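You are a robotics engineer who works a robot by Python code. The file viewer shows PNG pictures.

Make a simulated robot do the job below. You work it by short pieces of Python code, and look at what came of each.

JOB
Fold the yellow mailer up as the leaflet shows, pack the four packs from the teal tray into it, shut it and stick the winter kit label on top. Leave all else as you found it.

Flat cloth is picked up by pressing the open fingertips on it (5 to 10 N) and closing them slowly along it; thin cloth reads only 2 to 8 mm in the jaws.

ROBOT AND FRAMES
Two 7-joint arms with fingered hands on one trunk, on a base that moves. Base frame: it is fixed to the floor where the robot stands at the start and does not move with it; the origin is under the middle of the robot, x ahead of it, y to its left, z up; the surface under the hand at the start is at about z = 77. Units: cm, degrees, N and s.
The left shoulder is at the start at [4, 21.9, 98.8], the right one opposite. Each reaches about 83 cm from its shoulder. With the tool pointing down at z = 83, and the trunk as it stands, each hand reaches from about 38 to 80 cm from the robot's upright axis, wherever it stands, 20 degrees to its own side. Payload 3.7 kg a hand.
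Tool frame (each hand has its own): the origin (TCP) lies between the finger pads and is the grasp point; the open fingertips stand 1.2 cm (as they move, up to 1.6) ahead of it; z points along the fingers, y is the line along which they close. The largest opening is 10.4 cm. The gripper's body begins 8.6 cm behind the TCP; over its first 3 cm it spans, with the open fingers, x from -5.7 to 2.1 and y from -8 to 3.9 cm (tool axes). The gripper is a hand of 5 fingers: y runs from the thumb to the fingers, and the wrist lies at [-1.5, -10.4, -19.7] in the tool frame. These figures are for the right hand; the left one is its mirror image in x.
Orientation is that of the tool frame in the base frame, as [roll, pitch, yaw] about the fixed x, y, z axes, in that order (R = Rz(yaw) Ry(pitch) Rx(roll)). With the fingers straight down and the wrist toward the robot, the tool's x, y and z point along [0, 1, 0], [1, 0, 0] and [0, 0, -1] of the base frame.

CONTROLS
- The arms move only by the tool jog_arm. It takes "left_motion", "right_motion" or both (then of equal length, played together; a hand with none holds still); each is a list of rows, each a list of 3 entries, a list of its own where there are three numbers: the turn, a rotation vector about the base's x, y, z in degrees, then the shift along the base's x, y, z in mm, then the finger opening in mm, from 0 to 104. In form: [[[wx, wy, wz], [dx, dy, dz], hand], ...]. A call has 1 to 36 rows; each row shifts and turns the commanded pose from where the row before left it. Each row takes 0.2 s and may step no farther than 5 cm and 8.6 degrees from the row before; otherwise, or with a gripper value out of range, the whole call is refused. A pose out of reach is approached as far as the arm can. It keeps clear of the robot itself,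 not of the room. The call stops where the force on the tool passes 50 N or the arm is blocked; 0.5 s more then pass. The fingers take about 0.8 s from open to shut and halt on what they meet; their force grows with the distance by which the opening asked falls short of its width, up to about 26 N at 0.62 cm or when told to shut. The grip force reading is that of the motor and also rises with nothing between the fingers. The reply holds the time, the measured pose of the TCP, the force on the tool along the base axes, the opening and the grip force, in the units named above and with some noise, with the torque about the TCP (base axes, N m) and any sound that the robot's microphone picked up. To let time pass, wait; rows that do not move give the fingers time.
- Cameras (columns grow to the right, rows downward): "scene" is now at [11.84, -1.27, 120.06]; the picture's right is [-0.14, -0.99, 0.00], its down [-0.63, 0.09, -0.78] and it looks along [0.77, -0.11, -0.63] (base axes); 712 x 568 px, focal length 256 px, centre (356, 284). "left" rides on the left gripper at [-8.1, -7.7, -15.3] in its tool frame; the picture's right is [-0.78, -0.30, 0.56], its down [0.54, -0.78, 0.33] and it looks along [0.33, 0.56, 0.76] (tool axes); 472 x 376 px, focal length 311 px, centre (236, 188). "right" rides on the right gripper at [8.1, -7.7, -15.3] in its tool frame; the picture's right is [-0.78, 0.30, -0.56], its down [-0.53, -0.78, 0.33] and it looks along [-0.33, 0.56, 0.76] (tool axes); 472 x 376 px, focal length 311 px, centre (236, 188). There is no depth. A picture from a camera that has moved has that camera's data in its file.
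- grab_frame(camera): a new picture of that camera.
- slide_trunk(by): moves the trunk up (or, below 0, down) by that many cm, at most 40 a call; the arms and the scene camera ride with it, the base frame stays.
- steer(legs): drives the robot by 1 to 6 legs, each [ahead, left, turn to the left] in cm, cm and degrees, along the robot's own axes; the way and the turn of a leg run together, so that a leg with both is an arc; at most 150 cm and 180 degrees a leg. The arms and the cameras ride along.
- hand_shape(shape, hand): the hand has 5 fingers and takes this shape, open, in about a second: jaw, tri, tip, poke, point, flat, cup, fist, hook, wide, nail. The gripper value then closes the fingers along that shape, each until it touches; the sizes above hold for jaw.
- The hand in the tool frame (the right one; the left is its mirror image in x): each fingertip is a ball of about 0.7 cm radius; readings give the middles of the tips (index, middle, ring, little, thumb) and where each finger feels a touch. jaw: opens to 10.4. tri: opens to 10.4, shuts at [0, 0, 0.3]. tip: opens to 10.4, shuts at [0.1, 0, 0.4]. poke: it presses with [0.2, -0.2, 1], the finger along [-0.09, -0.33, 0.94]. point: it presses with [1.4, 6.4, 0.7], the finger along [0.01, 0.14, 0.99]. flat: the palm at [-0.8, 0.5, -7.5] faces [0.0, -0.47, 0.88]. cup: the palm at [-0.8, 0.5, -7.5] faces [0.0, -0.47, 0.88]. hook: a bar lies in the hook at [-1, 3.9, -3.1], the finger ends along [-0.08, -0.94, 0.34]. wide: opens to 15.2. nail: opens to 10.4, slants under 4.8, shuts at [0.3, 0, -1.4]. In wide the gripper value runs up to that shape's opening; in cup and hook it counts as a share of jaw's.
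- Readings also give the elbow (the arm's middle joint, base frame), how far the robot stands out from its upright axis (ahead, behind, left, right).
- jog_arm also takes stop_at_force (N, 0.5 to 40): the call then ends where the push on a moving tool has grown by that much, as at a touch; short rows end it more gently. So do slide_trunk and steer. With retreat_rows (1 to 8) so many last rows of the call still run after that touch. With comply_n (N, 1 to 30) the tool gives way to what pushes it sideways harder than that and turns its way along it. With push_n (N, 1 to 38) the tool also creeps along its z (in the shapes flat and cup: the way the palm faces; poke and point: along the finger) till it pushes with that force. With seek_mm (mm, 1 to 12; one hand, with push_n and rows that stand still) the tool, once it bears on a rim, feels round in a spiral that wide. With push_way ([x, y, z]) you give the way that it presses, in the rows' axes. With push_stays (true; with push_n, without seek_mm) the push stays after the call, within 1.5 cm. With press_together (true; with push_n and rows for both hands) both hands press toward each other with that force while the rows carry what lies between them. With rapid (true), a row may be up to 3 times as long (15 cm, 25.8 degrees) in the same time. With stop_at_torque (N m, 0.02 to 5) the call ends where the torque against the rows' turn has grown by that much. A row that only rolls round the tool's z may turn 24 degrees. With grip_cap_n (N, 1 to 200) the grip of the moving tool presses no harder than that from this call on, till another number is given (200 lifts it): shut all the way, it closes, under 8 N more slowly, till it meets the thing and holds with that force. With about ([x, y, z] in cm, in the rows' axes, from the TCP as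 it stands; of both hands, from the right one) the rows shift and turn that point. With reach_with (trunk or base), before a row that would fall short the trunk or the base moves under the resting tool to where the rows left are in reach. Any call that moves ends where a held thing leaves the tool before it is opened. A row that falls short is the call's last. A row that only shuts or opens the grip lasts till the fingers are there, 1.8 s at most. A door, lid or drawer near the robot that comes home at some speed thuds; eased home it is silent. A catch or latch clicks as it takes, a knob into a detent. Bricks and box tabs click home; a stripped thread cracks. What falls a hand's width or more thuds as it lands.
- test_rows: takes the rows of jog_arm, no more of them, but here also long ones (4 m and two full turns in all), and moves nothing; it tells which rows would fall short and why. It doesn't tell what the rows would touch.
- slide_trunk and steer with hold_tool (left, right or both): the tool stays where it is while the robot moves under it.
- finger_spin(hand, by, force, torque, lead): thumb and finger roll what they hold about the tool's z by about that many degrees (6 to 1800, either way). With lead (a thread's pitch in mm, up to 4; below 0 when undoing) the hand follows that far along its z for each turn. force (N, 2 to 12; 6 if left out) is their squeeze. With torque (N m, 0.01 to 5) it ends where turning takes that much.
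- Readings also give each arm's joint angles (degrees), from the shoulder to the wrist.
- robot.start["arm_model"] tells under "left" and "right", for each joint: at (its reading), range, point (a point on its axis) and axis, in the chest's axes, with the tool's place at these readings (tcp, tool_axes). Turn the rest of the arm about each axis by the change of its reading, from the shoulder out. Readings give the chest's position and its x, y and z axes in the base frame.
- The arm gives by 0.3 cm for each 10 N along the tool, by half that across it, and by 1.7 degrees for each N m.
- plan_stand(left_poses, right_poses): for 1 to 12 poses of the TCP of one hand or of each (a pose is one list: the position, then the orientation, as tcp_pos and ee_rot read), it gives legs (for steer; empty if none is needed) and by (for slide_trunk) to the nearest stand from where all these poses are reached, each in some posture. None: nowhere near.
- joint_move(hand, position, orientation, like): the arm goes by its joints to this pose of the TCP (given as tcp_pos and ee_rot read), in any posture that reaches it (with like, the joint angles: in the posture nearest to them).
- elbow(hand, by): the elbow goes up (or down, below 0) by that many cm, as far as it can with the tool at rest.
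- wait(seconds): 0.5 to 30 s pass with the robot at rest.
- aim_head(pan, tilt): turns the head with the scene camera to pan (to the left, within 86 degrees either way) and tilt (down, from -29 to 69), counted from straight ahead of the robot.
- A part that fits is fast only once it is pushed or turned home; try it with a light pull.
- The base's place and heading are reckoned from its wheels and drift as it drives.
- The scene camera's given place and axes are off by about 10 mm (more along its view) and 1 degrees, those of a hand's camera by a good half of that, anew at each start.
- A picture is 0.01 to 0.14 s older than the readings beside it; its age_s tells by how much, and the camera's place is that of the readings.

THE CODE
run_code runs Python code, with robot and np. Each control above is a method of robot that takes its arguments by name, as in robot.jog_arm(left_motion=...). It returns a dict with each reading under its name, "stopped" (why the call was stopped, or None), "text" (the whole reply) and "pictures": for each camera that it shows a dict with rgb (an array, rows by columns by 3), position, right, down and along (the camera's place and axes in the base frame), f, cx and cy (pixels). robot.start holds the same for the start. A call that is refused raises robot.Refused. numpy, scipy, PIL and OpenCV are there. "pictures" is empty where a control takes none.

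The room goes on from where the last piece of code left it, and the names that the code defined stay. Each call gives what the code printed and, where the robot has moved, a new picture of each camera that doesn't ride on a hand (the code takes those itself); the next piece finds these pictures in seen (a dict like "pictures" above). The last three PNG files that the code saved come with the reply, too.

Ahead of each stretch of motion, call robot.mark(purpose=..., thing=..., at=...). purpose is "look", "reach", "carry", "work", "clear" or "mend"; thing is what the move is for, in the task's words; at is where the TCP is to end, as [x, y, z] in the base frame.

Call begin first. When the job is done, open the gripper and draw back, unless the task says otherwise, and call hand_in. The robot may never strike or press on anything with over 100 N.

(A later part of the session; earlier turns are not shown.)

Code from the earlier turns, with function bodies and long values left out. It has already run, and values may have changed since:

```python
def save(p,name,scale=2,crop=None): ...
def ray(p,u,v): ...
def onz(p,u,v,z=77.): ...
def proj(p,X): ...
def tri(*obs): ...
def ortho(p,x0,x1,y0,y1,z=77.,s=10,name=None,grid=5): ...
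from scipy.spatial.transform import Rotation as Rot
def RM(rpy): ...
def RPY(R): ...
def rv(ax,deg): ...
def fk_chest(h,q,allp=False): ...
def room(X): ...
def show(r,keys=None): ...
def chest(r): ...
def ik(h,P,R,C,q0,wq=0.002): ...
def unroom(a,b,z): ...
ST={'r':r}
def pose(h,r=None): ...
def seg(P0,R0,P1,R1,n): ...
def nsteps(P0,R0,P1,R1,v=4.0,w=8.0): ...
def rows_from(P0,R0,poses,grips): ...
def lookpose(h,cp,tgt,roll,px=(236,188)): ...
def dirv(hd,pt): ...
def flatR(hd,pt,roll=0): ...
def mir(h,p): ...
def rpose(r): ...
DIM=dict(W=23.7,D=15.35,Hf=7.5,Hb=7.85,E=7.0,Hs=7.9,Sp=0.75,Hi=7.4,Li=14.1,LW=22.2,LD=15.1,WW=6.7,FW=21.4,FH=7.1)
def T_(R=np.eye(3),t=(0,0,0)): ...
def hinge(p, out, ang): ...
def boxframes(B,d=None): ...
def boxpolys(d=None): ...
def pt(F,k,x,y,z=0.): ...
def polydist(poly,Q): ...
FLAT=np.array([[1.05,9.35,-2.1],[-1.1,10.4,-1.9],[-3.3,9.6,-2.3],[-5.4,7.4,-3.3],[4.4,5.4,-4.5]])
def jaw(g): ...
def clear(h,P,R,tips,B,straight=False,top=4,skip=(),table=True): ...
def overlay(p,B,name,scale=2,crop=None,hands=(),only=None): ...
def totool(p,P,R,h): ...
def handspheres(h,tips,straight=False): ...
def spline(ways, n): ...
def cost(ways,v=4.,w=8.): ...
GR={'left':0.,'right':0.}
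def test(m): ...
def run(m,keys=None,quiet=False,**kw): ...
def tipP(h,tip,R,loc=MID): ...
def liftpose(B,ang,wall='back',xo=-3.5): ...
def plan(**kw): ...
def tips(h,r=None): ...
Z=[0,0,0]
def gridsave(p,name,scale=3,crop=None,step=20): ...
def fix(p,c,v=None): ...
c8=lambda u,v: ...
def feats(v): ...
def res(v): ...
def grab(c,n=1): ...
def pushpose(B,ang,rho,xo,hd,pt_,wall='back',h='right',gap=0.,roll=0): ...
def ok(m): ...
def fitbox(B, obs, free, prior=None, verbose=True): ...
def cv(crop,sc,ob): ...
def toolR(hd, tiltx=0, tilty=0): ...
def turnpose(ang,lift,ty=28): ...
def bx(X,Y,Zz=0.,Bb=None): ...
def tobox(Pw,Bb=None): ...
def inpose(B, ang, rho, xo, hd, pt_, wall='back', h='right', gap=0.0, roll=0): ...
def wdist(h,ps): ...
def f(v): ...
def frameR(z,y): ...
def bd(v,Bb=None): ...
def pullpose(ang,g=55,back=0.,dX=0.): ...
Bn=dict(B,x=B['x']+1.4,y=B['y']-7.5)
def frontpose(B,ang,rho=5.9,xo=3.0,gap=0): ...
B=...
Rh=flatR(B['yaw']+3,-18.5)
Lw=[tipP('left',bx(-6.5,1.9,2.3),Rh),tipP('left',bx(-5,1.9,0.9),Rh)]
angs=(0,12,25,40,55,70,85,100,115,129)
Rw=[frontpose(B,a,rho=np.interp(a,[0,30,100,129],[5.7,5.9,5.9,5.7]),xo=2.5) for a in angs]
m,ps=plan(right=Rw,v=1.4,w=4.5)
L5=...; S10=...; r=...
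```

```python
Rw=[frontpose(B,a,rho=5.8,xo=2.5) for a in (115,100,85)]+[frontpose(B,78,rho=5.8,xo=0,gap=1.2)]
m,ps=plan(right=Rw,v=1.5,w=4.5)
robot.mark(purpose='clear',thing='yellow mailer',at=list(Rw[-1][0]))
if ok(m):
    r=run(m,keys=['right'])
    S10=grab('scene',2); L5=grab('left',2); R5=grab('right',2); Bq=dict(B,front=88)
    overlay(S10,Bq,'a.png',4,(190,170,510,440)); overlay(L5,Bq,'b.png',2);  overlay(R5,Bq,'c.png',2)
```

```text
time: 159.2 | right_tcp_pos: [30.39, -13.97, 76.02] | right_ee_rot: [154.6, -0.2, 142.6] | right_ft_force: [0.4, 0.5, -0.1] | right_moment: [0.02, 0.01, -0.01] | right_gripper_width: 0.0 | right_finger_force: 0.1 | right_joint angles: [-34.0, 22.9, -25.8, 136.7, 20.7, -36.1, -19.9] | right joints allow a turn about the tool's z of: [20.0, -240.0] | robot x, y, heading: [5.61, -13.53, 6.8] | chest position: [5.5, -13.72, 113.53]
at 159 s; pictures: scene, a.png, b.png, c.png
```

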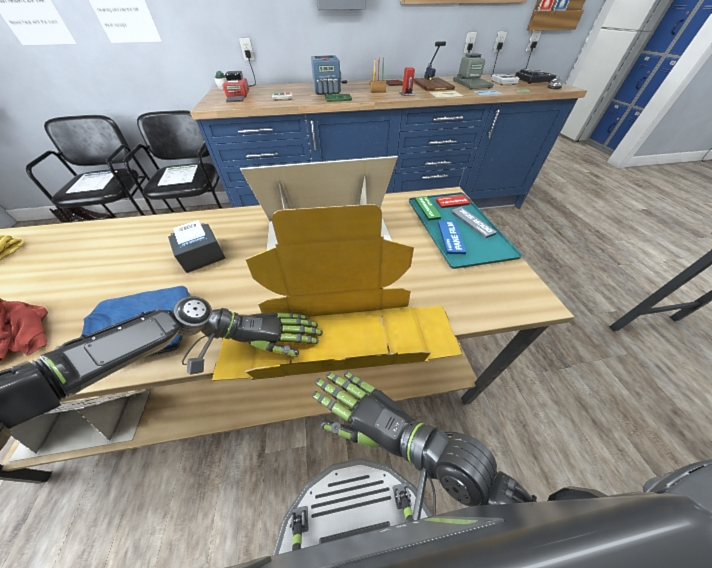

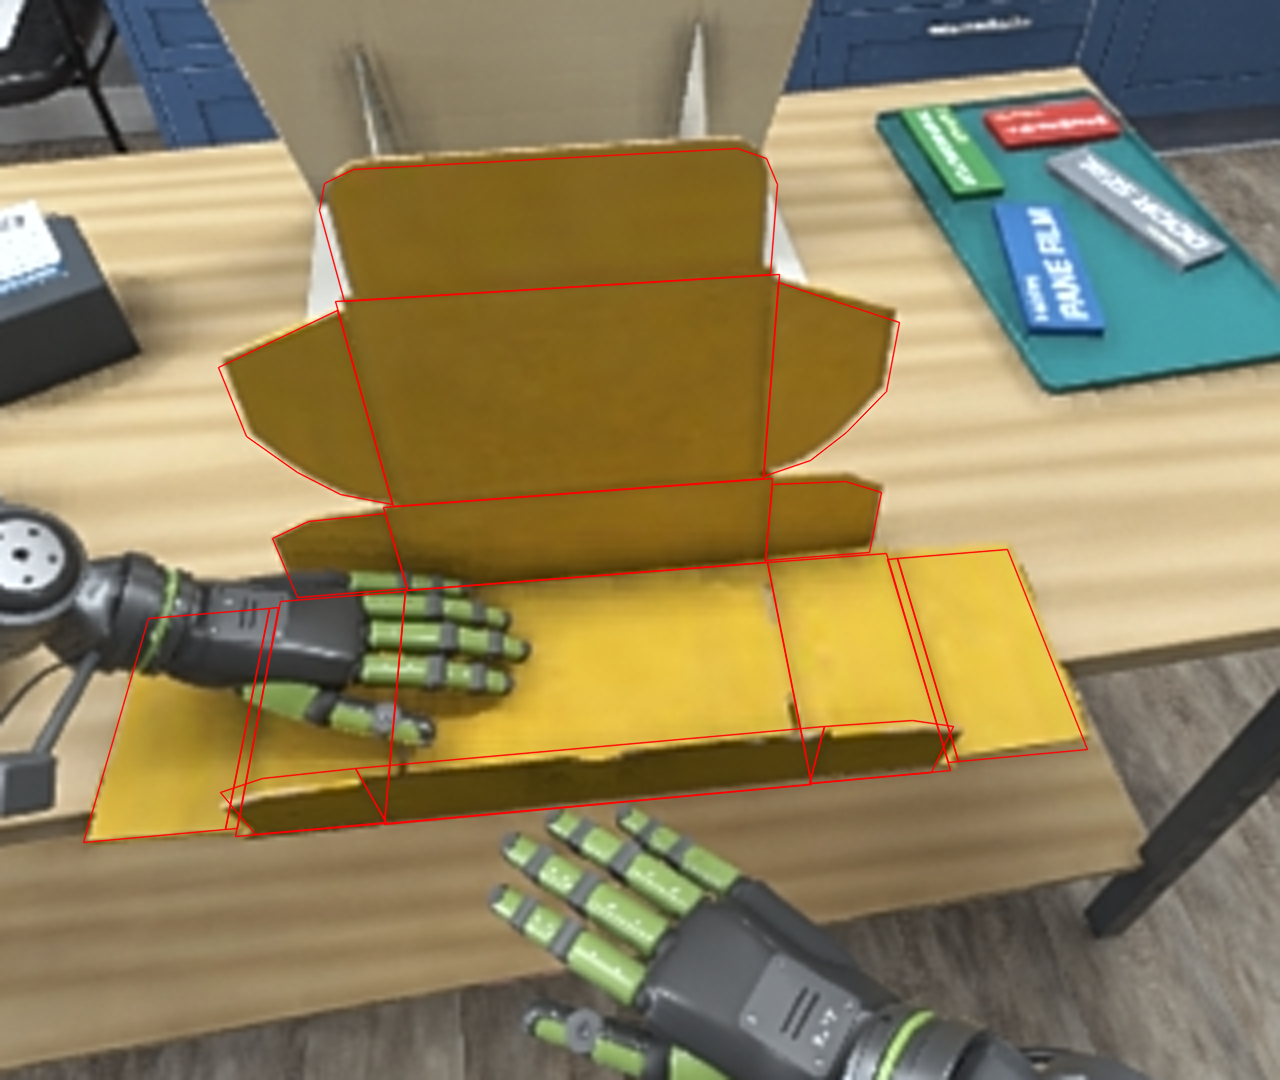

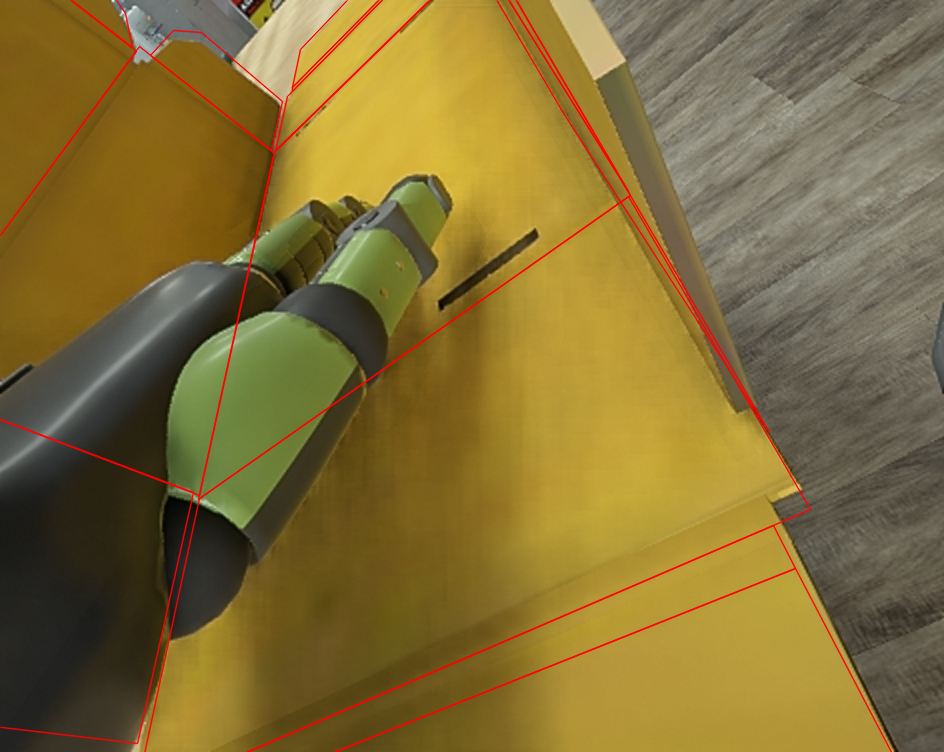

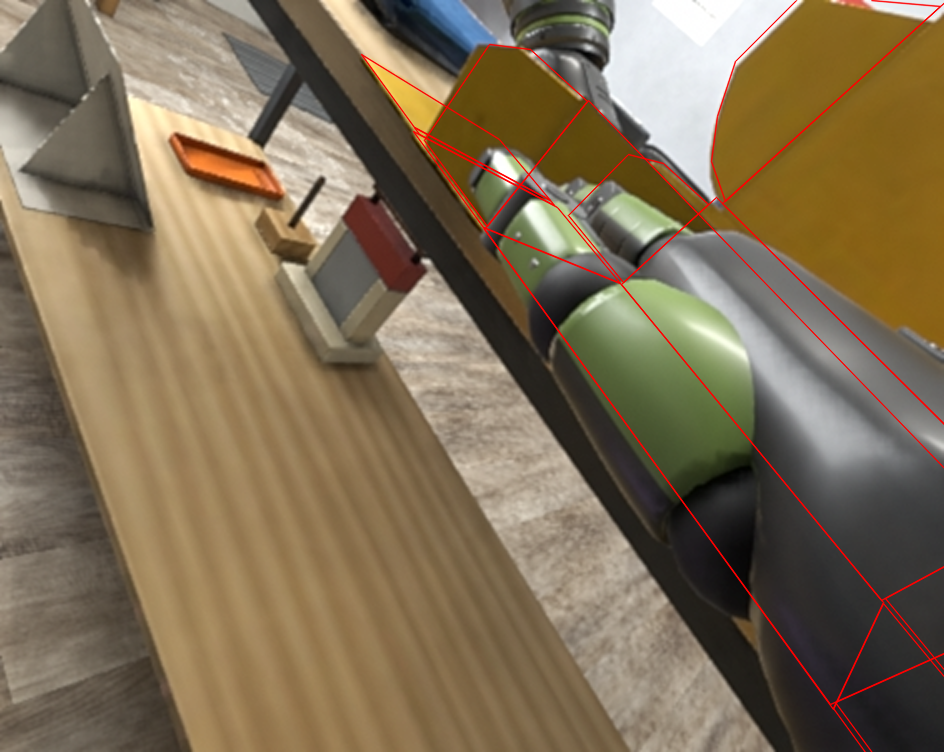

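```python
DIM['Hf']=7.7
B.update(front=85,back=84.5,x=B['x']+0.1,y=B['y']-0.15)
def facepose(h,Bq,k,xy,R,tipsL,gap=0.,ref=1,use=None):
    # put fingertip ref over (x,y) of panel k, the nearest used fingertip touching its outer face
    F=boxframes(Bq); Tp=mir(h,tipsL)@R.T; P=pt(F,k,xy[0],xy[1],0)-Tp[ref]; n=F[k][:3,2]
    d=((Tp+P-F[k][:3,3])@n); d=d[use] if use is not None else d
    return P-n*(d.max()+0.8+gap),R
def earpose(B,k,ang,gap=0.,rho=4.7):
    h='right' if k[-1]=='R' else 'left'; s=1 if h=='right' else -1
    if k[1]=='f': hd=np.interp(ang,[0,60,120],[55,72,92])
    else: hd=np.interp(ang,[0,60,120],[100,88,70])
    R=flatR(B['yaw']+90+s*hd,-30 if k[1]=='f' else -24,s*88)
    sx=np.sign(boxpolys()[k][1][0])
    return facepose(h,dict(B,**{k:ang}),k,(sx*3.9,rho),R,FLAT,gap,use=[0,1,2,3])
w=earpose(B,'efR',0); print(w[1]@np.array([1,0,0]))
for k in ('efR','ebR'):
  for a in (0,30,60,90,120):
    w=earpose(B,k,a); Bq=dict(B,**{k:a}); 
    if k=='ebR': Bq['efR']=80
    print(k,a,wdist('right',[w]),tobox(FLAT[1]@w[1].T+w[0]),clear('right',*w,FLAT,Bq,True,4))
```

```text
[0.24 0.44 0.87]
efR 0 [32.] [16.5  -8.94  3.82] [(0.0, 'efR', 'midtip'), (2.5, 'outR', 'ringtip'), (3.3, 'spR', 'ringtip'), (3.6, 'front', 'idxtip')]
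efR 30 [37.] [16.33 -6.59  4.02] [(0.0, 'efR', 'idxtip'), (1.6, 'outR', 'littip'), (1.7, 'inR', 'littip'), (1.7, 'spR', 'littip')]
efR 60 [40.] [15.02 -4.58  4.2 ] [(0.0, 'efR', 'idxtip'), (1.3, 'outR', 'littip'), (1.4, 'spR', 'littip'), (1.5, 'inR', 'littip')]
efR 90 [44.] [12.84 -3.46  4.29] [(0.0, 'efR', 'idxtip'), (1.4, 'outR', 'littip'), (2.3, 'spR', 'littip'), (2.3, 'table', 'littip')]
efR 120 [46.] [10.35 -3.56  4.29] [(0.0, 'efR', 'idxtip'), (1.4, 'outR', 'littip'), (1.8, 'table', 'littip'), (2.1, 'base', 'ringtip')]
ebR 0 [64.] [16.5   9.57  3.75] [(0.0, 'ebR', 'idxtip'), (0.6, 'table', 'littip'), (2.2, 'outR', 'ringtip'), (2.3, 'wR', 'thtip')]
ebR 30 [59.] [16.51  6.94  4.  ] [(0.0, 'ebR', 'idxtip'), (0.6, 'inR', 'littip'), (0.8, 'spR', 'littip'), (0.8, 'table', 'littip')]
ebR 60 [55.] [15.07  4.65  4.22] [(0.0, 'ebR', 'idxtip'), (0.9, 'outR', 'littip'), (0.9, 'spR', 'littip'), (1.0, 'inR', 'littip')]
ebR 90 [50.] [12.61  3.5   4.33] [(0.0, 'ebR', 'idxtip'), (1.0, 'outR', 'littip'), (1.1, 'table', 'littip'), (2.1, 'spR', 'lit')]
ebR 120 [46.] [10.14  3.72  4.31] [(0.0, 'ebR', 'midtip'), (0.9, 'outR', 'littip'), (1.1, 'table', 'littip'), (1.9, 'base', 'ringtip')]
at 159 s; pictures: none, as the robot has not moved
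```

```python
def touchpose(h,Bq,k,xy,R,tipsL,straight,gap=0.,ref=1,side=-1):
    F=boxframes(Bq); c,rad,nm=handspheres(h,tipsL,straight); Tp=mir(h,tipsL)@R.T
    P0=pt(F,k,xy[0],xy[1],0)-Tp[ref]; n=F[k][:3,2]*side; pl=boxpolys()[k]; Cw=c@R.T
    d=9.
    for i in range(400):
        Q=(Cw+P0+n*d-F[k][:3,3])@F[k][:3,:3]; e=(polydist(pl,Q)-rad-0.08).min()
        if e<0.01: break
        d-=max(e*0.9,0.01)
    return P0+n*(d+gap),R
def earpose(B,k,ang,gap=0.,rho=5.1,out=4.4):
    h='right' if k[-1]=='R' else 'left'; s=1 if h=='right' else -1
    hd=np.interp(ang,[0,60,120],[55,72,90]) if k[1]=='f' else np.interp(ang,[0,60,120],[74,76,72])
    R=flatR(B['yaw']+90+s*hd,-19,s*88); sx=np.sign(boxpolys()[k][1][0])
    return touchpose(h,dict(B,**{k:ang}),k,(sx*rho,out),R,FLAT,True,gap)
for k in ('efR','ebR'):
  for a in (0,30,60,90,120):
    w=earpose(B,k,a); Bq=dict(B,**{k:a}); 
    if k=='ebR': Bq['efR']=80
    print(k,a,wdist('right',[w]),tobox(FLAT[1]@w[1].T+w[0]),clear('right',*w,FLAT,Bq,True,4))
pre=earpose(B,'efR',0,gap=2.0)
m,ps=plan(right=[tipP('right',bx(8,-13,5.5),flatR(56,-12,45)),pre],v=3); print([clear('right',P,R,FLAT,B,True,1) for (P,R) in ps['right']],wdist('right',ps['right'])); test(m)
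```

```text
efR 0 [35.] [16.2  -9.03  5.01] [(0.0, 'efR', 'midtip'), (3.1, 'outR', 'ringtip'), (3.7, 'front', 'midtip'), (4.1, 'inR', 'littip')]
efR 30 [39.] [16.   -6.73  5.21] [(0.0, 'efR', 'midtip'), (1.7, 'outR', 'littip'), (1.9, 'spR', 'littip'), (2.0, 'inR', 'littip')]
efR 60 [42.] [14.68 -4.84  5.38] [(0.0, 'efR', 'midtip'), (1.6, 'outR', 'littip'), (1.8, 'spR', 'littip'), (2.1, 'inR', 'littip')]
efR 90 [45.] [12.59 -3.86  5.46] [(0.0, 'efR', 'midtip'), (1.7, 'outR', 'littip'), (2.7, 'spR', 'lit'), (2.8, 'table', 'littip')]
efR 120 [47.] [10.28 -4.06  5.45] [(0.0, 'efR', 'midtip'), (1.7, 'outR', 'littip'), (2.3, 'table', 'littip'), (2.9, 'base', 'ringtip')]
ebR 0 [55.] [16.2   9.92  4.92] [(0.0, 'ebR', 'mid'), (1.3, 'table', 'littip'), (1.4, 'outR', 'littip'), (1.6, 'inR', 'littip')]
ebR 30 [53.] [16.22  7.16  5.19] [(0.0, 'ebR', 'idxtip'), (1.4, 'inR', 'littip'), (1.4, 'spR', 'littip'), (1.5, 'outR', 'littip')]
ebR 60 [51.] [14.76  4.93  5.4 ] [(0.0, 'ebR', 'idxtip'), (1.6, 'outR', 'littip'), (1.8, 'spR', 'littip'), (1.8, 'table', 'littip')]
ebR 90 [49.] [12.59  3.91  5.5 ] [(0.0, 'ebR', 'midtip'), (1.7, 'outR', 'littip'), (1.9, 'table', 'littip'), (2.8, 'spR', 'lit')]
ebR 120 [47.] [10.28  4.1   5.48] [(0.0, 'ebR', 'midtip'), (1.7, 'outR', 'littip'), (1.9, 'table', 'littip'), (2.8, 'base', 'littip')]
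[[(2.4, 'front', 'littip')], [(2.8, 'front', 'ringtip')], [(3.1, 'front', 'ringtip')], [(3.3, 'front', 'ringtip')], [(3.5, 'front', 'ringtip')], [(3.5, 'front', 'ringtip')], [(3.4, 'front', 'ringtip')], [(3.4, 'efR', 'ringtip')], [(3.1, 'efR', 'midtip')], [(2.8, 'efR', 'midtip')], [(2.4, 'efR', 'midtip')], [(2.0, 'efR', 'midtip')]] [25. 25. 24. 25. 25. 27. 28. 29. 30. 31. 33. 34.]
TEST 12 every row is in reach
right fingertips at the last pose, as now bent (base frame): [[38.3, -28.0, 84.7], [38.6, -27.8, 82.1], [37.7, -29.2, 80.4], [35.8, -31.7, 79.2], [36.6, -30.9, 88.9]]
at 159 s; pictures: scene
```

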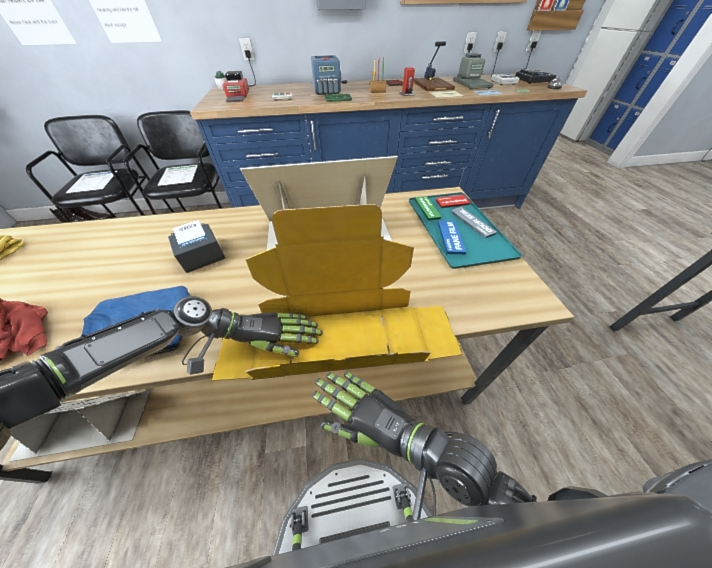

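```python
robot.mark(purpose='reach',thing='yellow mailer',at=list(pre[0]))
r=run(m,quiet=True)
Rw=[earpose(B,'efR',a,rho=4.7,out=4.6) for a in (0,20,40,60,80,100,121)]
m,ps=plan(right=Rw,v=1.3,w=4.5)
robot.mark(purpose='work',thing='yellow mailer',at=list(Rw[-1][0]))
if ok(m):
    r=run(m,keys=['left','right'])
    S10=grab('scene',2); R5=grab('right',2); Bq=dict(B,efR=120)
    overlay(S10,Bq,'a.png',5,(300,250,510,400)); overlay(R5,Bq,'c.png',2)
```

```text
time: 164.6 | left_tcp_pos: [49.13, 3.47, 73.47] | left_ee_rot: [166.2, -0.8, 6.4] | left_ft_force: [5.0, 2.5, 20.4] | left_still pressing with: 20 | left_moment: [-2.01, -0.28, 0.52] | left_gripper_width: 0.01 | left_finger_force: 0.2 | left_touch: [[-1.17, 9.45, -1.92], [1.46, 10.64, -1.58], -, -, -] | left_joint angles: [59.7, 44.5, -87.9, 81.8, 126.1, -45.1, -83.1] | right_tcp_pos: [38.75, -29.28, 85.91] | right_ee_rot: [-122.8, -70.5, 97.4] | right_ft_force: [-4.8, -2.7, 1.5] | right_moment: [0.0, 0.11, 0.17] | right_gripper_width: 9.59 | right_finger_force: 0.0 | right_touch: [-, [-1.25, 11.14, -2.85], [-3.7, 10.15, -2.94], -, -] | right_joint angles: [21.7, 48.8, -29.9, 87.2, 123.8, -93.8, 2.2] | right joints allow a turn about the tool's z of: [150.0, -60.0] | robot x, y, heading: [5.61, -13.53, 6.8] | chest position: [5.77, -13.77, 113.48]
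at 165 s; pictures: scene, a.png, c.png
```

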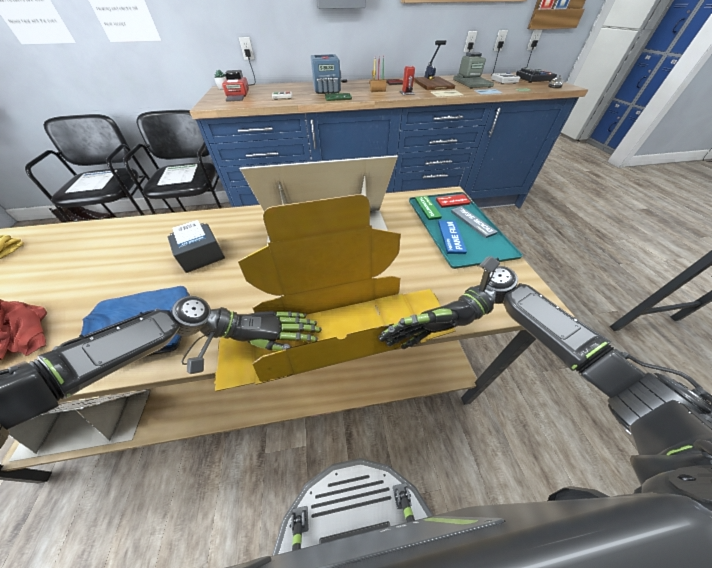

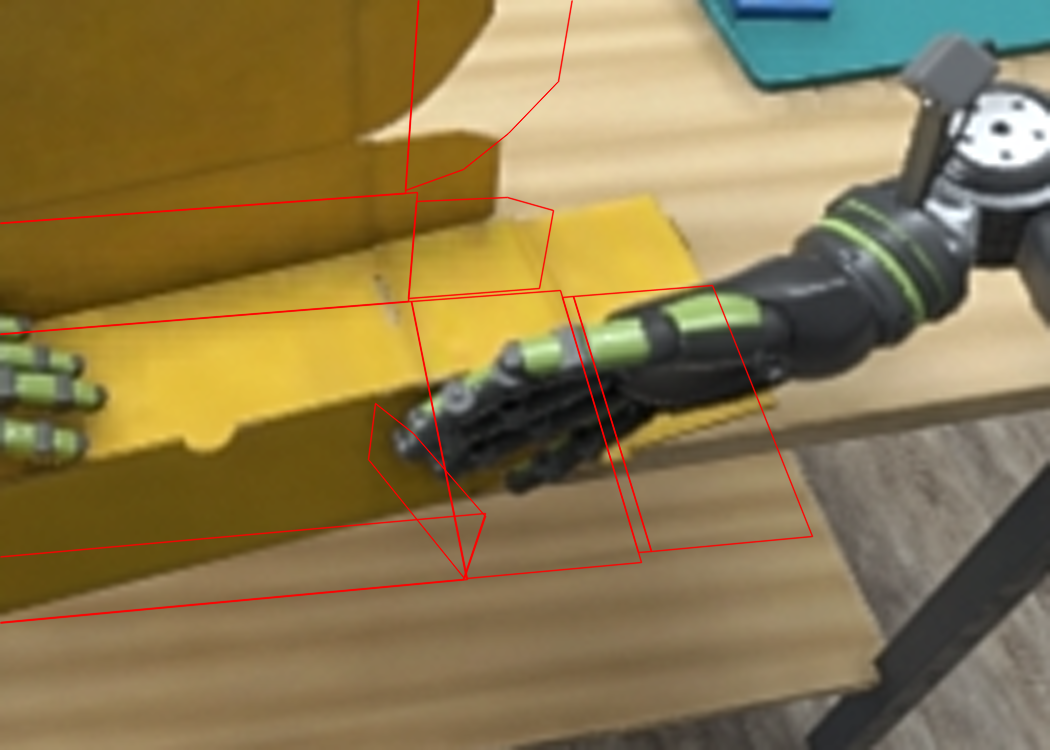

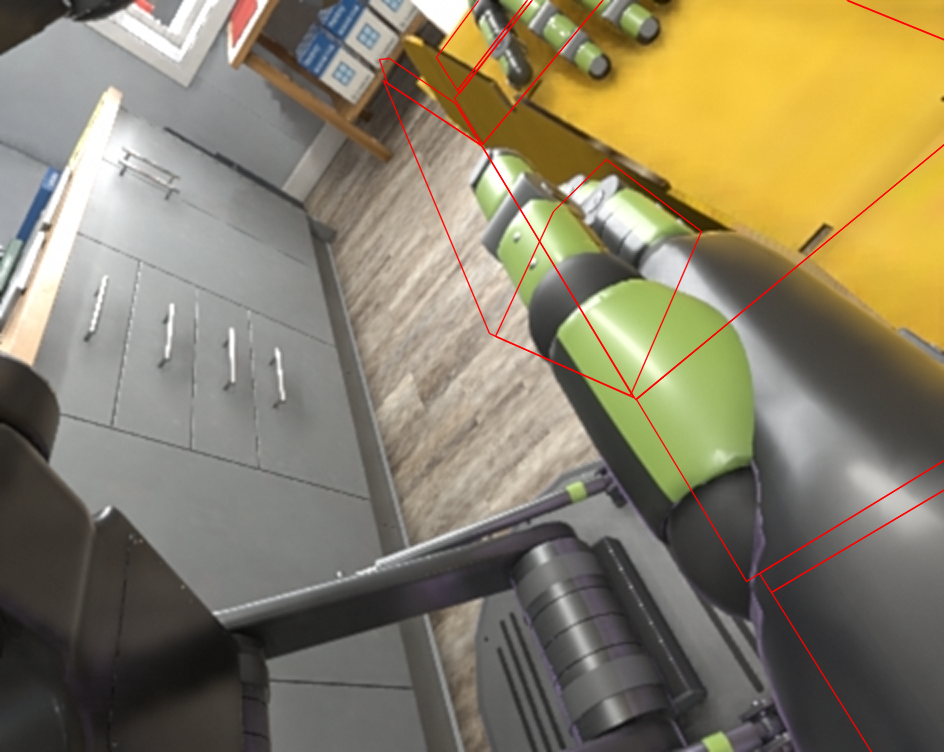

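```python
P,R=pose('right')
robot.mark(purpose='mend',thing='yellow mailer',at=list(P+[-5,-6,1]))
m,ps=plan(right=[(P+[-3,-2,0.5],R),(P+[-4,-7,1],rv([0,0,1],-15)@R)],v=2)
r=run(m,keys=['left','right'])
S10=grab('scene',3); R5=grab('right',2); L5=grab('left',2)
gridsave(S10,'a.png',4,(190,170,510,440)); gridsave(R5,'c.png',2); gridsave(L5,'b.png',2)
```

```text
time: 167.1 | left_tcp_pos: [49.45, 3.33, 73.14] | left_ee_rot: [166.6, -0.5, 7.1] | left_ft_force: [8.2, 2.5, 19.9] | left_still pressing with: 20 | left_moment: [-1.95, -0.07, 0.84] | left_gripper_width: 0.01 | left_finger_force: 0.1 | left_touch: [-, [0.99, 10.56, -1.54], [3.14, 9.69, -1.81], -, -] | left_joint angles: [59.9, 44.5, -88.1, 81.7, 125.9, -44.7, -82.1] | right_tcp_pos: [34.77, -36.26, 86.88] | right_ee_rot: [-124.2, -70.6, 83.6] | right_ft_force: [-0.8, 0.2, 0.5] | right_moment: [-0.01, -0.03, 0.01] | right_gripper_width: 9.59 | right_finger_force: 0.0 | right_joint angles: [-7.3, 68.3, -13.5, 98.2, 138.5, -78.9, -7.4] | right joints allow a turn about the tool's z of: [170.0, -70.0] | robot x, y, heading: [5.61, -13.53, 6.8] | chest position: [5.83, -13.71, 113.45]
at 167 s; pictures: scene, a.png, c.png, b.png
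```

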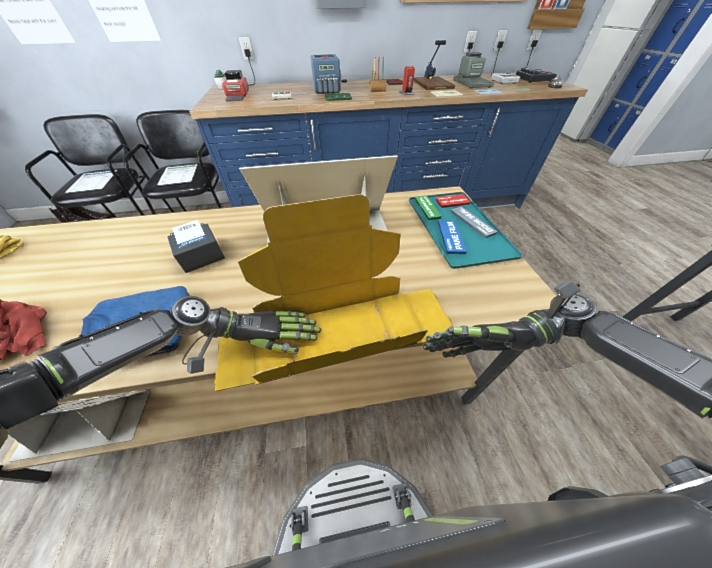

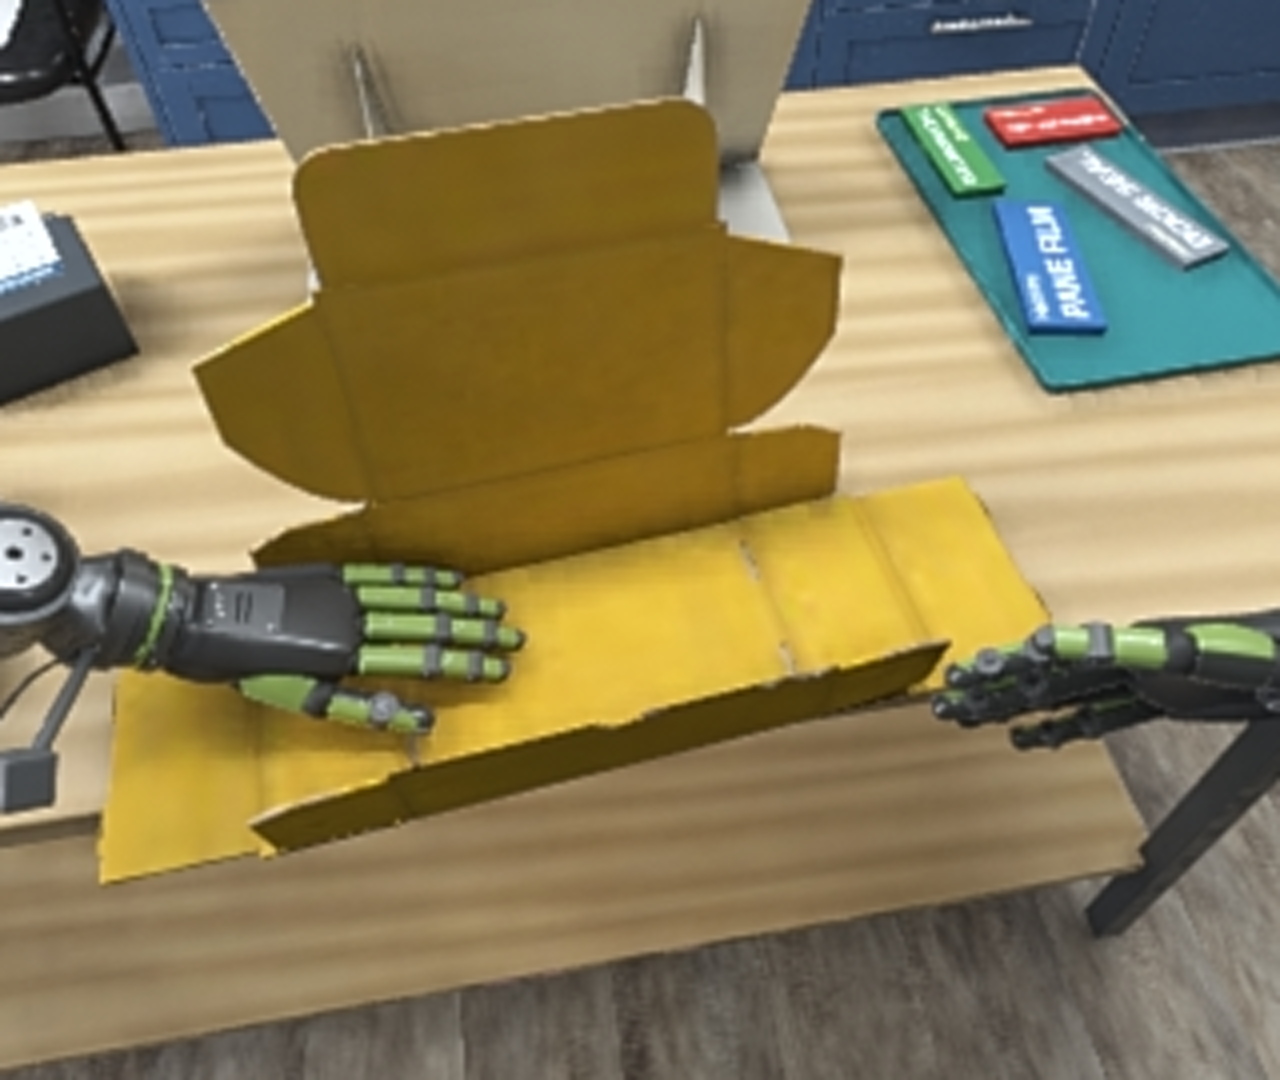

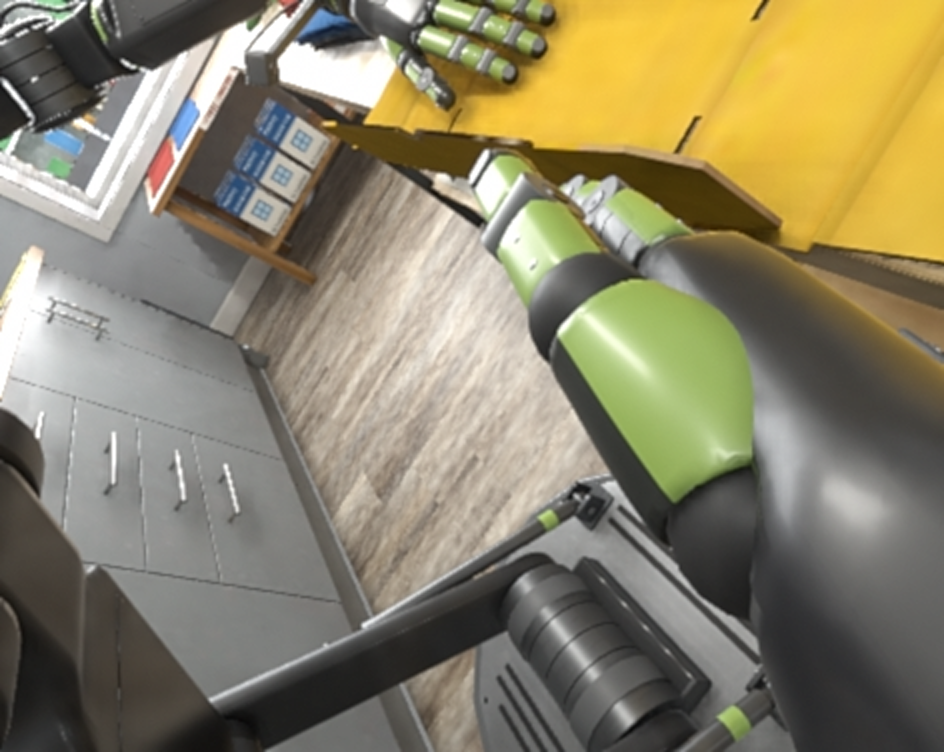

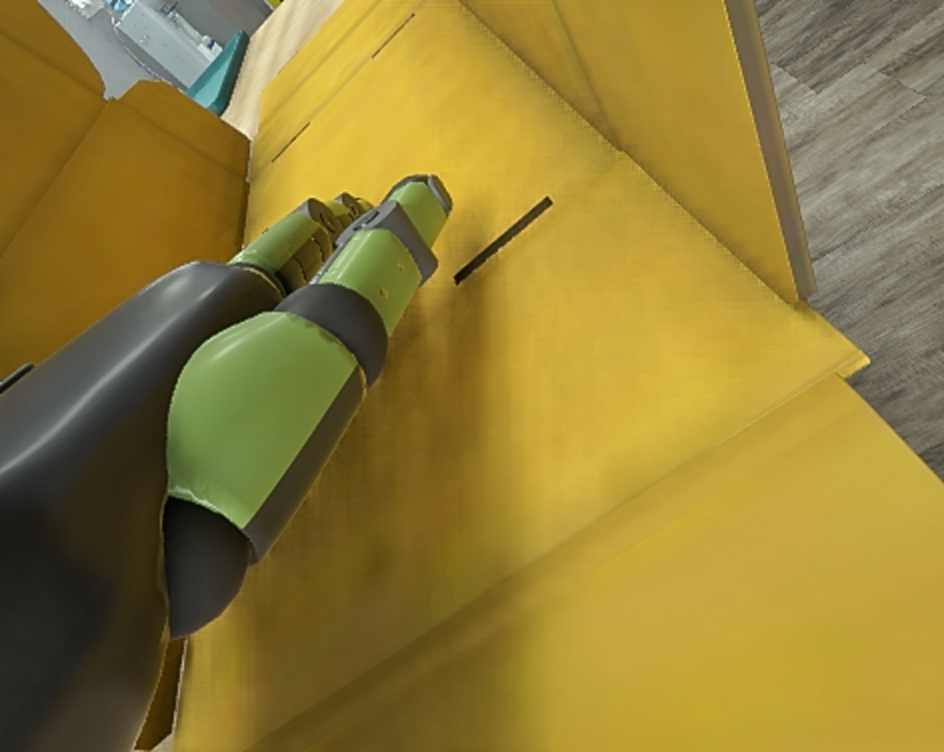

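```python
B=fitbox(dict(B,yaw=-76,efR=0),[(S10,cv((190,170),4,{('inR',-7.25,7.6):(961,477),('inL',-7.25,7.6):(99,883),('lid',11.2,14.9):(724,222),('lid',-11.2,14.9):(312,293),('wL',11.3,6.8):(193,368),('wR',-11.3,6.8):(841,258),('ebR',-6.0,7.05):(840,432),('ebL',6.0,7.05):(250,555),('efR',6.0,7.05):(949,643),('efL',-6.0,7.05):(249,825)})),
 (L5,cv((0,0),2,{('base',-11.95,-7.8):(624,151),('outL',-7.75,8.05):(870,361),('base',-11.43,-5.6):(551,202),('base',-11.43,-2.5):(456,280),('base',11.43,2.5):(308,124),('base',11.43,5.6):(273,161),('base',11.43,-2.5):(374,56),('base',11.43,-5.6):(413,15),('lid',11.2,0):(104,99)})),
 (R5,cv((0,0),2,{('efR',6.0,7.05):(705,161),('outR',7.75,8.05):(808,251),('base',11.43,-2.5):(697,118)}))],['x','y','yaw','back','front','efR'])
for k in ((0,0),(-12,-7.8),(-20,-7.8),(-28,-7.3),(12,-7.8),(20,-7.8)): print(k,room(bx(*k)))
Rj=toolR(B['yaw']+180,0,0); Hj=(bx(6.3,0.3,1.1),Rj)
print(clear('right',*Hj,jaw(104),B,top=6,table=False),wdist('right',[Hj]))
```

```text
{'x': 50.8, 'y': -11.27, 'yaw': -78.74, 'back': 83.02, 'front': 79.8, 'efR': 6.15} res [0.2 0.2 0.3 0.4 1.6 0.6 1.  1.3 0.3 0.1 0.7 0.1 0.  0.1 0.4 1.3 0.1 0.3 0.  0.1 2.3 0.1 0.  1.  0.6 0.4 1.1 0.4 0.6 0.5 0.1 0.1 0.2 0.3 0.9 0.5 0.1
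 1.4 0.4 0.  1.8 0.6 2.1 1.3]
(0, 0) [ 49.05 -17.38]
(-12, -7.8) [40.38 -5.99]
(-20, -7.8) [39.78  1.99]
(-28, -7.3) [39.69 10.  ]
(12, -7.8) [ 42.16 -29.92]
(20, -7.8) [ 42.76 -37.9 ]
[(-0.1, 'base', 'midtip'), (0.1, 'outR', 'thtip'), (2.8, 'back', 'littip'), (2.9, 'lid', 'palm'), (3.8, 'wR', 'palm'), (4.8, 'ebR', 'palm')] [47.]
at 167 s; pictures: none, as the robot has not moved
```

```python
up=(bx(11,-1,13),toolR(B['yaw']+175,8,0))
P,R=pose('right')
m,ps=plan(right=[(P+[1,0,5],Rot.from_rotvec(Rot.from_matrix(up[1]@R.T).as_rotvec()*0.4).as_matrix()@R),up],v=3)
print([clear('right',P,R,FLAT,B,True,1) for (P,R) in ps['right']])
robot.mark(purpose='reach',thing='yellow mailer',at=list(Hj[0]))
if ok(m):
    r=run(m,quiet=True); r=robot.hand_shape(shape='jaw',hand='right'); ST['r']=r; GR['right']=104
    m,ps=plan(right=[(Hj[0]+[0,0,4],Rj),(Hj[0]+[0,0,0.5],Rj)],v=2.5)
    print([clear('right',P,R,jaw(104),B,top=1) for (P,R) in ps['right']])
    if ok(m):
        r=run(m)
        robot.mark(purpose='work',thing='yellow mailer',at=list(Hj[0]))
        r=run({'right_motion':[[Z,Z,104]]*7},push_n=20,push_way=[0,0,-1],push_stays=True,keys=['left','right']); print(tobox(tips('right')))
```

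```text
[[(2.3, 'efR', 'midtip')], [(2.7, 'efR', 'ringtip')], [(3.7, 'efR', 'ringtip')], [(5.0, 'efR', 'ringtip')], [(5.8, 'efR', 'littip')], [(6.3, 'efR', 'littip')], [(6.7, 'efR', 'littip')], [(7.5, 'efR', 'littip')], [(8.5, 'front', 'ringtip')], [(9.3, 'front', 'midtip')], [(9.5, 'lid', 'littip')], [(6.9, 'lid', 'littip')], [(4.1, 'lid', 'littip')]]
[[(4.5, 'lid', 'littip')], [(4.0, 'lid', 'littip')], [(3.6, 'lid', 'littip')], [(3.3, 'back', 'littip')], [(2.6, 'base', 'midtip')], [(0.4, 'base', 'midtip')]]
time: 173.9 | right_tcp_pos: [52.37, -17.4, 78.94] | right_ee_rot: [179.7, -0.2, -169.0] | right_ft_force: [0.5, -0.5, 0.2] | right_moment: [0.01, 0.03, -0.02] | right_gripper_width: 9.79 | right_finger_force: 0.0 | right_joint angles: [41.9, 28.5, -43.1, 88.6, 78.3, -82.0, -55.4] | right joints allow a turn about the tool's z of: [140.0, -130.0] | robot x, y, heading: [5.61, -13.53, 6.8] | chest position: [5.94, -13.65, 113.52]
time: 175.9 | left_tcp_pos: [49.2, 3.28, 73.32] | left_ee_rot: [166.7, -0.6, 6.9] | left_ft_force: [7.6, 2.3, 19.4] | left_mean force: [7.11, 1.13, 19.36] | left_still pressing with: 20 | left_moment: [-1.92, -0.15, 0.77] | left_gripper_width: 0.01 | left_finger_force: 0.1 | left_touch: [-, [1.14, 10.45, -1.58], -, -, -] | left_joint angles: [59.9, 44.4, -88.1, 81.7, 125.8, -44.8, -82.1] | right_tcp_pos: [52.43, -17.36, 78.22] | right_ee_rot: [177.9, 0.6, -168.8] | right_ft_force: [-2.0, -6.8, 21.6] | right_mean force: [-0.89, -3.7, 14.85] | right_still pressing with: 20 | right_moment: [0.86, 0.09, 0.15] | right_gripper_width: 9.68 | right_finger_force: 0.1 | right_touch: [-, [-0.79, 6.11, 1.17], -, -, [-0.02, -6.13, 0.77]] | right_joint angles: [40.8, 28.4, -42.6, 87.4, 79.0, -80.4, -58.0] | right joints allow a turn about the tool's z of: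 [150.0, -130.0] | robot x, y, heading: [5.61, -13.54, 6.8] | chest position: [5.67, -13.71, 113.48]
[[ 0.54 -0.18  0.91]
 [ 0.49  1.49  0.85]
 [ 0.27  3.21  1.12]
 [ 0.92  4.57  2.89]
 [12.24  0.39  0.67]]
at 176 s; pictures: scene
```

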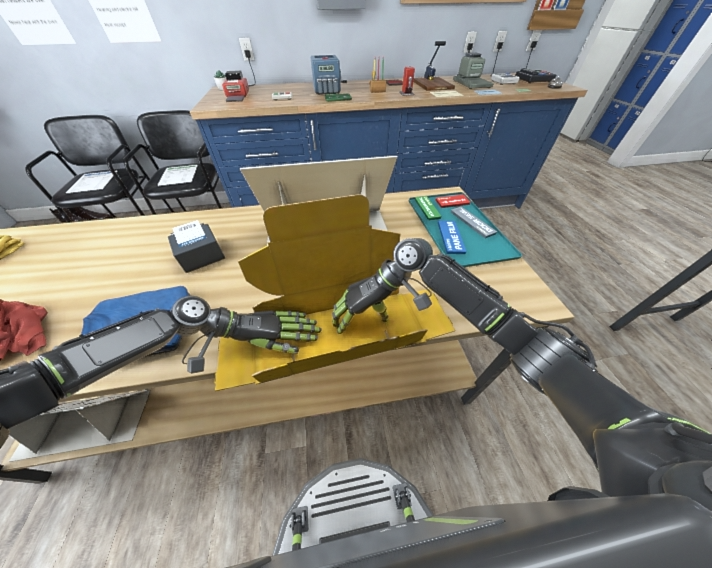

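```python
w=list(bd([0,1,0])*1.0)
r=run({'right_motion':[[w,Z,104]]*4+[[Z,Z,104]]*2},push_n=22,push_way=[0,0,-1],push_stays=True); print(tobox(tips('right')))
robot.mark(purpose='clear',thing='yellow mailer',at=list(pose('left')[0]+[0,0,3]))
r=run({'left_motion':[[Z,[0,0,17],0]]*2},keys=['left','right']); print(tobox(tips('left')))
L5=grab('left',2); R5=grab('right',2); overlay(L5,B,'a.png',2); overlay(R5,B,'b.png',2)
```

```text
time: 179.7 | right_tcp_pos: [52.56, -17.26, 78.32] | right_ee_rot: [178.1, 0.3, -169.0] | right_ft_force: [-0.9, 1.3, 22.1] | right_mean force: [-0.39, 1.33, 22.13] | right_still pressing with: 22 | right_moment: [-1.35, -0.2, -0.07] | right_gripper_width: 9.5 | right_finger_force: 0.1 | right_touch: [-, [-0.69, 6.17, 1.2], -, -, [0.39, -6.68, 0.75]] | right_joint angles: [41.0, 28.2, -42.5, 86.8, 79.2, -80.5, -58.1] | right joints allow a turn about the tool's z of: [150.0, -130.0] | robot x, y, heading: [5.61, -13.53, 6.8] | chest position: [5.72, -13.58, 113.38]
[[ 0.47 -0.02  1.  ]
 [ 0.3   1.61  0.89]
 [ 0.21  3.38  1.18]
 [ 0.8   4.83  3.08]
 [12.23  0.45  0.78]]
time: 180.6 | left_tcp_pos: [48.59, 3.31, 75.65] | left_ee_rot: [169.1, -0.1, 5.6] | left_ft_force: [2.9, -2.5, 6.4] | left_moment: [-0.43, -0.04, 0.25] | left_gripper_width: 0.01 | left_finger_force: 0.1 | left_touch: [-, [0.2, 8.88, 0.02], -, -, -] | left_joint angles: [64.1, 45.9, -89.8, 86.4, 121.8, -46.2, -75.3] | right_tcp_pos: [52.52, -17.31, 78.31] | right_ee_rot: [178.0, 0.2, -169.2] | right_ft_force: [-2.1, 0.2, 22.9] | right_still pressing with: 22 | right_moment: [-1.43, -0.13, -0.09] | right_gripper_width: 9.35 | right_finger_force: 0.1 | right_touch: [-, [-0.7, 6.22, 1.14], -, -, [0.35, -6.71, 0.7]] | right_joint angles: [41.0, 28.3, -42.5, 87.0, 79.1, -80.5, -57.8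] | left joints allow a turn about the tool's z of: [130.0, -30.0] | robot x, y, heading: [5.6, -13.54, 6.8] | chest position: [5.73, -13.62, 113.37]
[[ -5.95  -1.45   2.52]
 [ -6.06  -0.05   0.6 ]
 [ -5.35   3.13   2.62]
 [ -7.43   5.51   3.36]
 [-10.64  -3.86   4.09]]
at 181 s; pictures: scene, a.png, b.png
```

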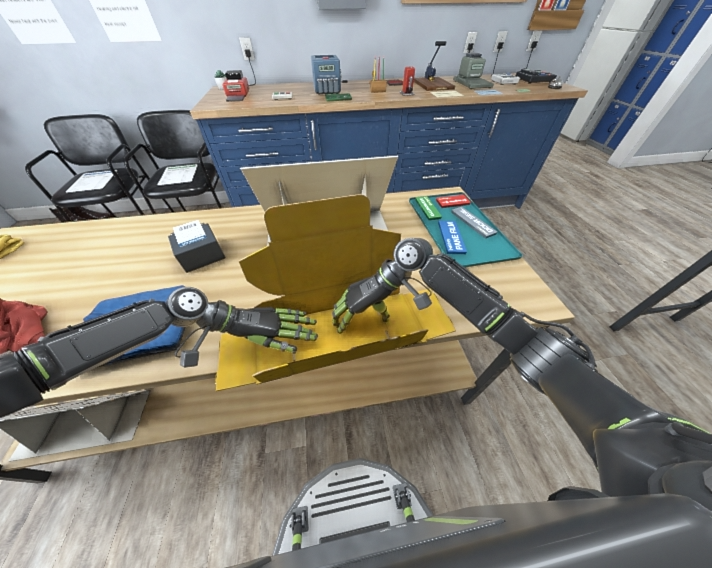

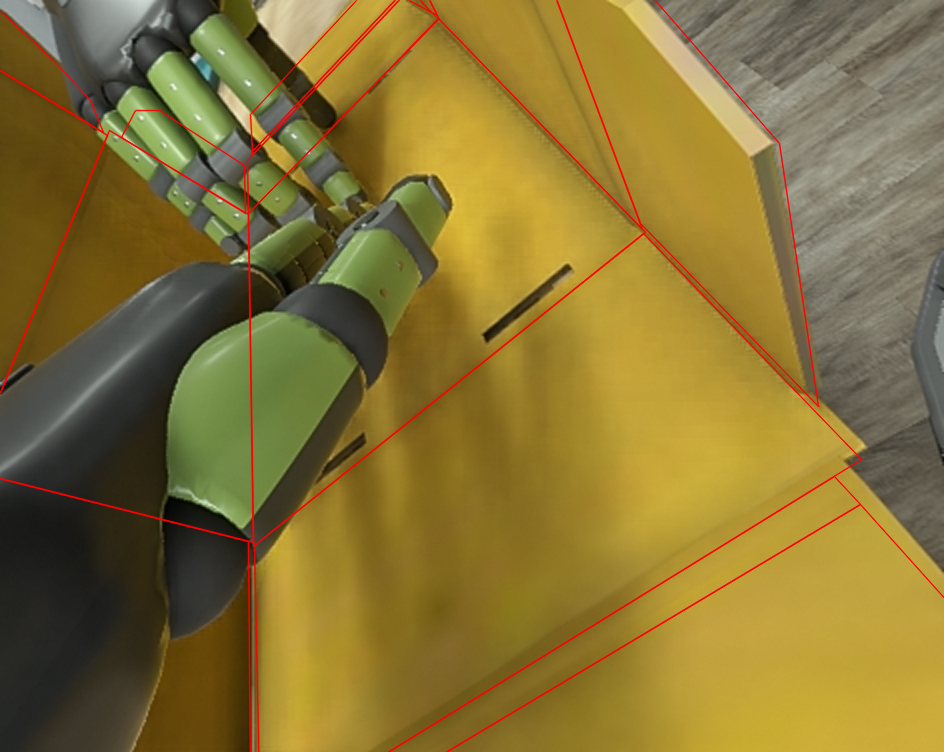

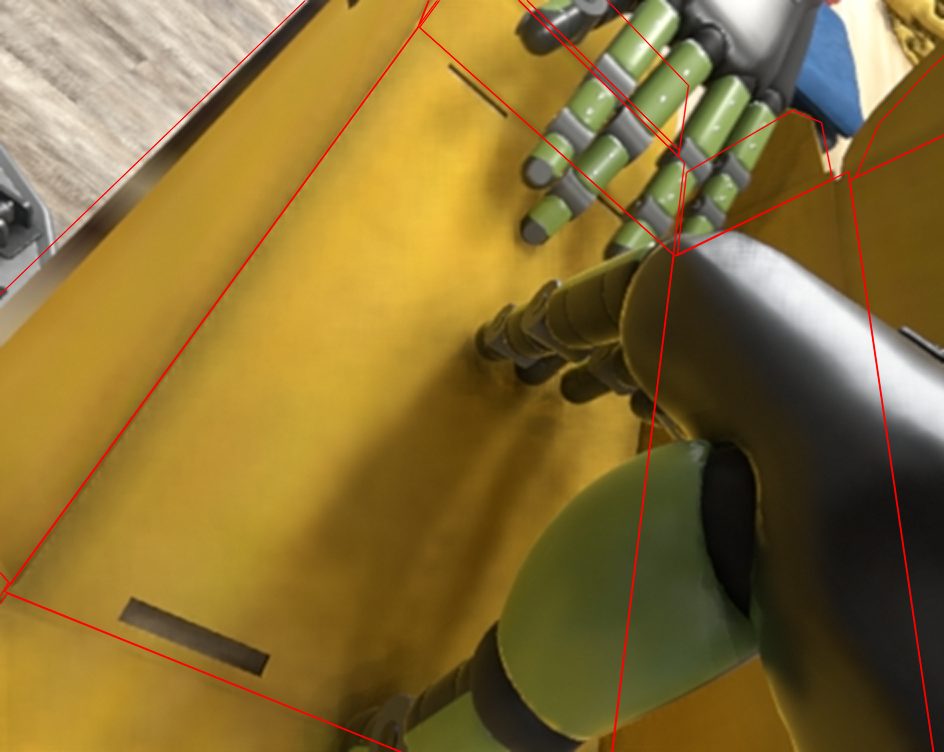

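```python
w=list(bd([0,1,0])*-0.8)
r=run({'right_motion':[[w,Z,104]]*3+[[Z,Z,104]]*2},push_n=22,push_way=[0,0,-1],push_stays=True)
r=run({'left_motion':[[Z,[0,8,7],104]]*3},keys=['left','right']); print(tobox(tips('left')),r['left_fingertips'])
```

```text
time: 184.6 | right_tcp_pos: [52.49, -17.46, 78.17] | right_ee_rot: [178.4, 0.2, -169.2] | right_ft_force: [-2.1, -3.1, 21.3] | right_mean force: [-2.84, -3.05, 22.33] | right_still pressing with: 22 | right_moment: [-0.12, -0.05, -0.24] | right_gripper_width: 9.46 | right_finger_force: 0.0 | right_touch: [-, [-0.9, 6.36, 1.09], -, -, [0.27, -6.67, 0.65]] | right_joint angles: [41.0, 28.2, -42.7, 87.2, 78.8, -80.6, -57.5] | right joints allow a turn about the tool's z of: [150.0, -130.0] | robot x, y, heading: [5.61, -13.54, 6.8] | chest position: [5.59, -13.69, 113.41]
time: 186.4 | left_tcp_pos: [48.74, 5.88, 77.39] | left_ee_rot: [170.5, -0.1, 5.0] | left_ft_force: [1.1, 0.2, -0.4] | left_moment: [-0.01, 0.0, 0.01] | left_gripper_width: 0.01 | left_finger_force: 0.2 | left_joint angles: [66.7, 48.5, -90.1, 86.5, 123.0, -49.7, -76.2] | right_tcp_pos: [52.49, -17.42, 78.19] | right_ee_rot: [178.1, 0.3, -169.2] | right_ft_force: [-2.2, -2.1, 22.8] | right_still pressing with: 22 | right_moment: [-0.09, -0.06, -0.21] | right_gripper_width: 9.48 | right_finger_force: 0.1 | right_touch: [-, [-0.86, 6.17, 1.09], -, -, [0.31, -6.64, 0.67]] | right_joint angles: [40.8, 28.2, -42.6, 87.0, 78.9, -80.3, -57.9] | left joints allow a turn about the tool's z of: [130.0, -30.0] | robot x, y, heading: [5.61, -13.53, 6.8] | chest position: [5.64, -13.66, 113.64]
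[[ -8.36  -0.91   4.04]
 [ -7.04   1.28   3.79]
 [ -7.71   3.67   4.14]
 [ -9.76   6.07   4.93]
 [-13.05  -3.26   5.72]] [[-1.25, 9.57, -2.36], [1.07, 10.59, -1.93], [3.37, 9.73, -2.42], [5.54, 7.6, -3.58], [-4.1, 5.51, -4.74]]
at 186 s; pictures: scene
```

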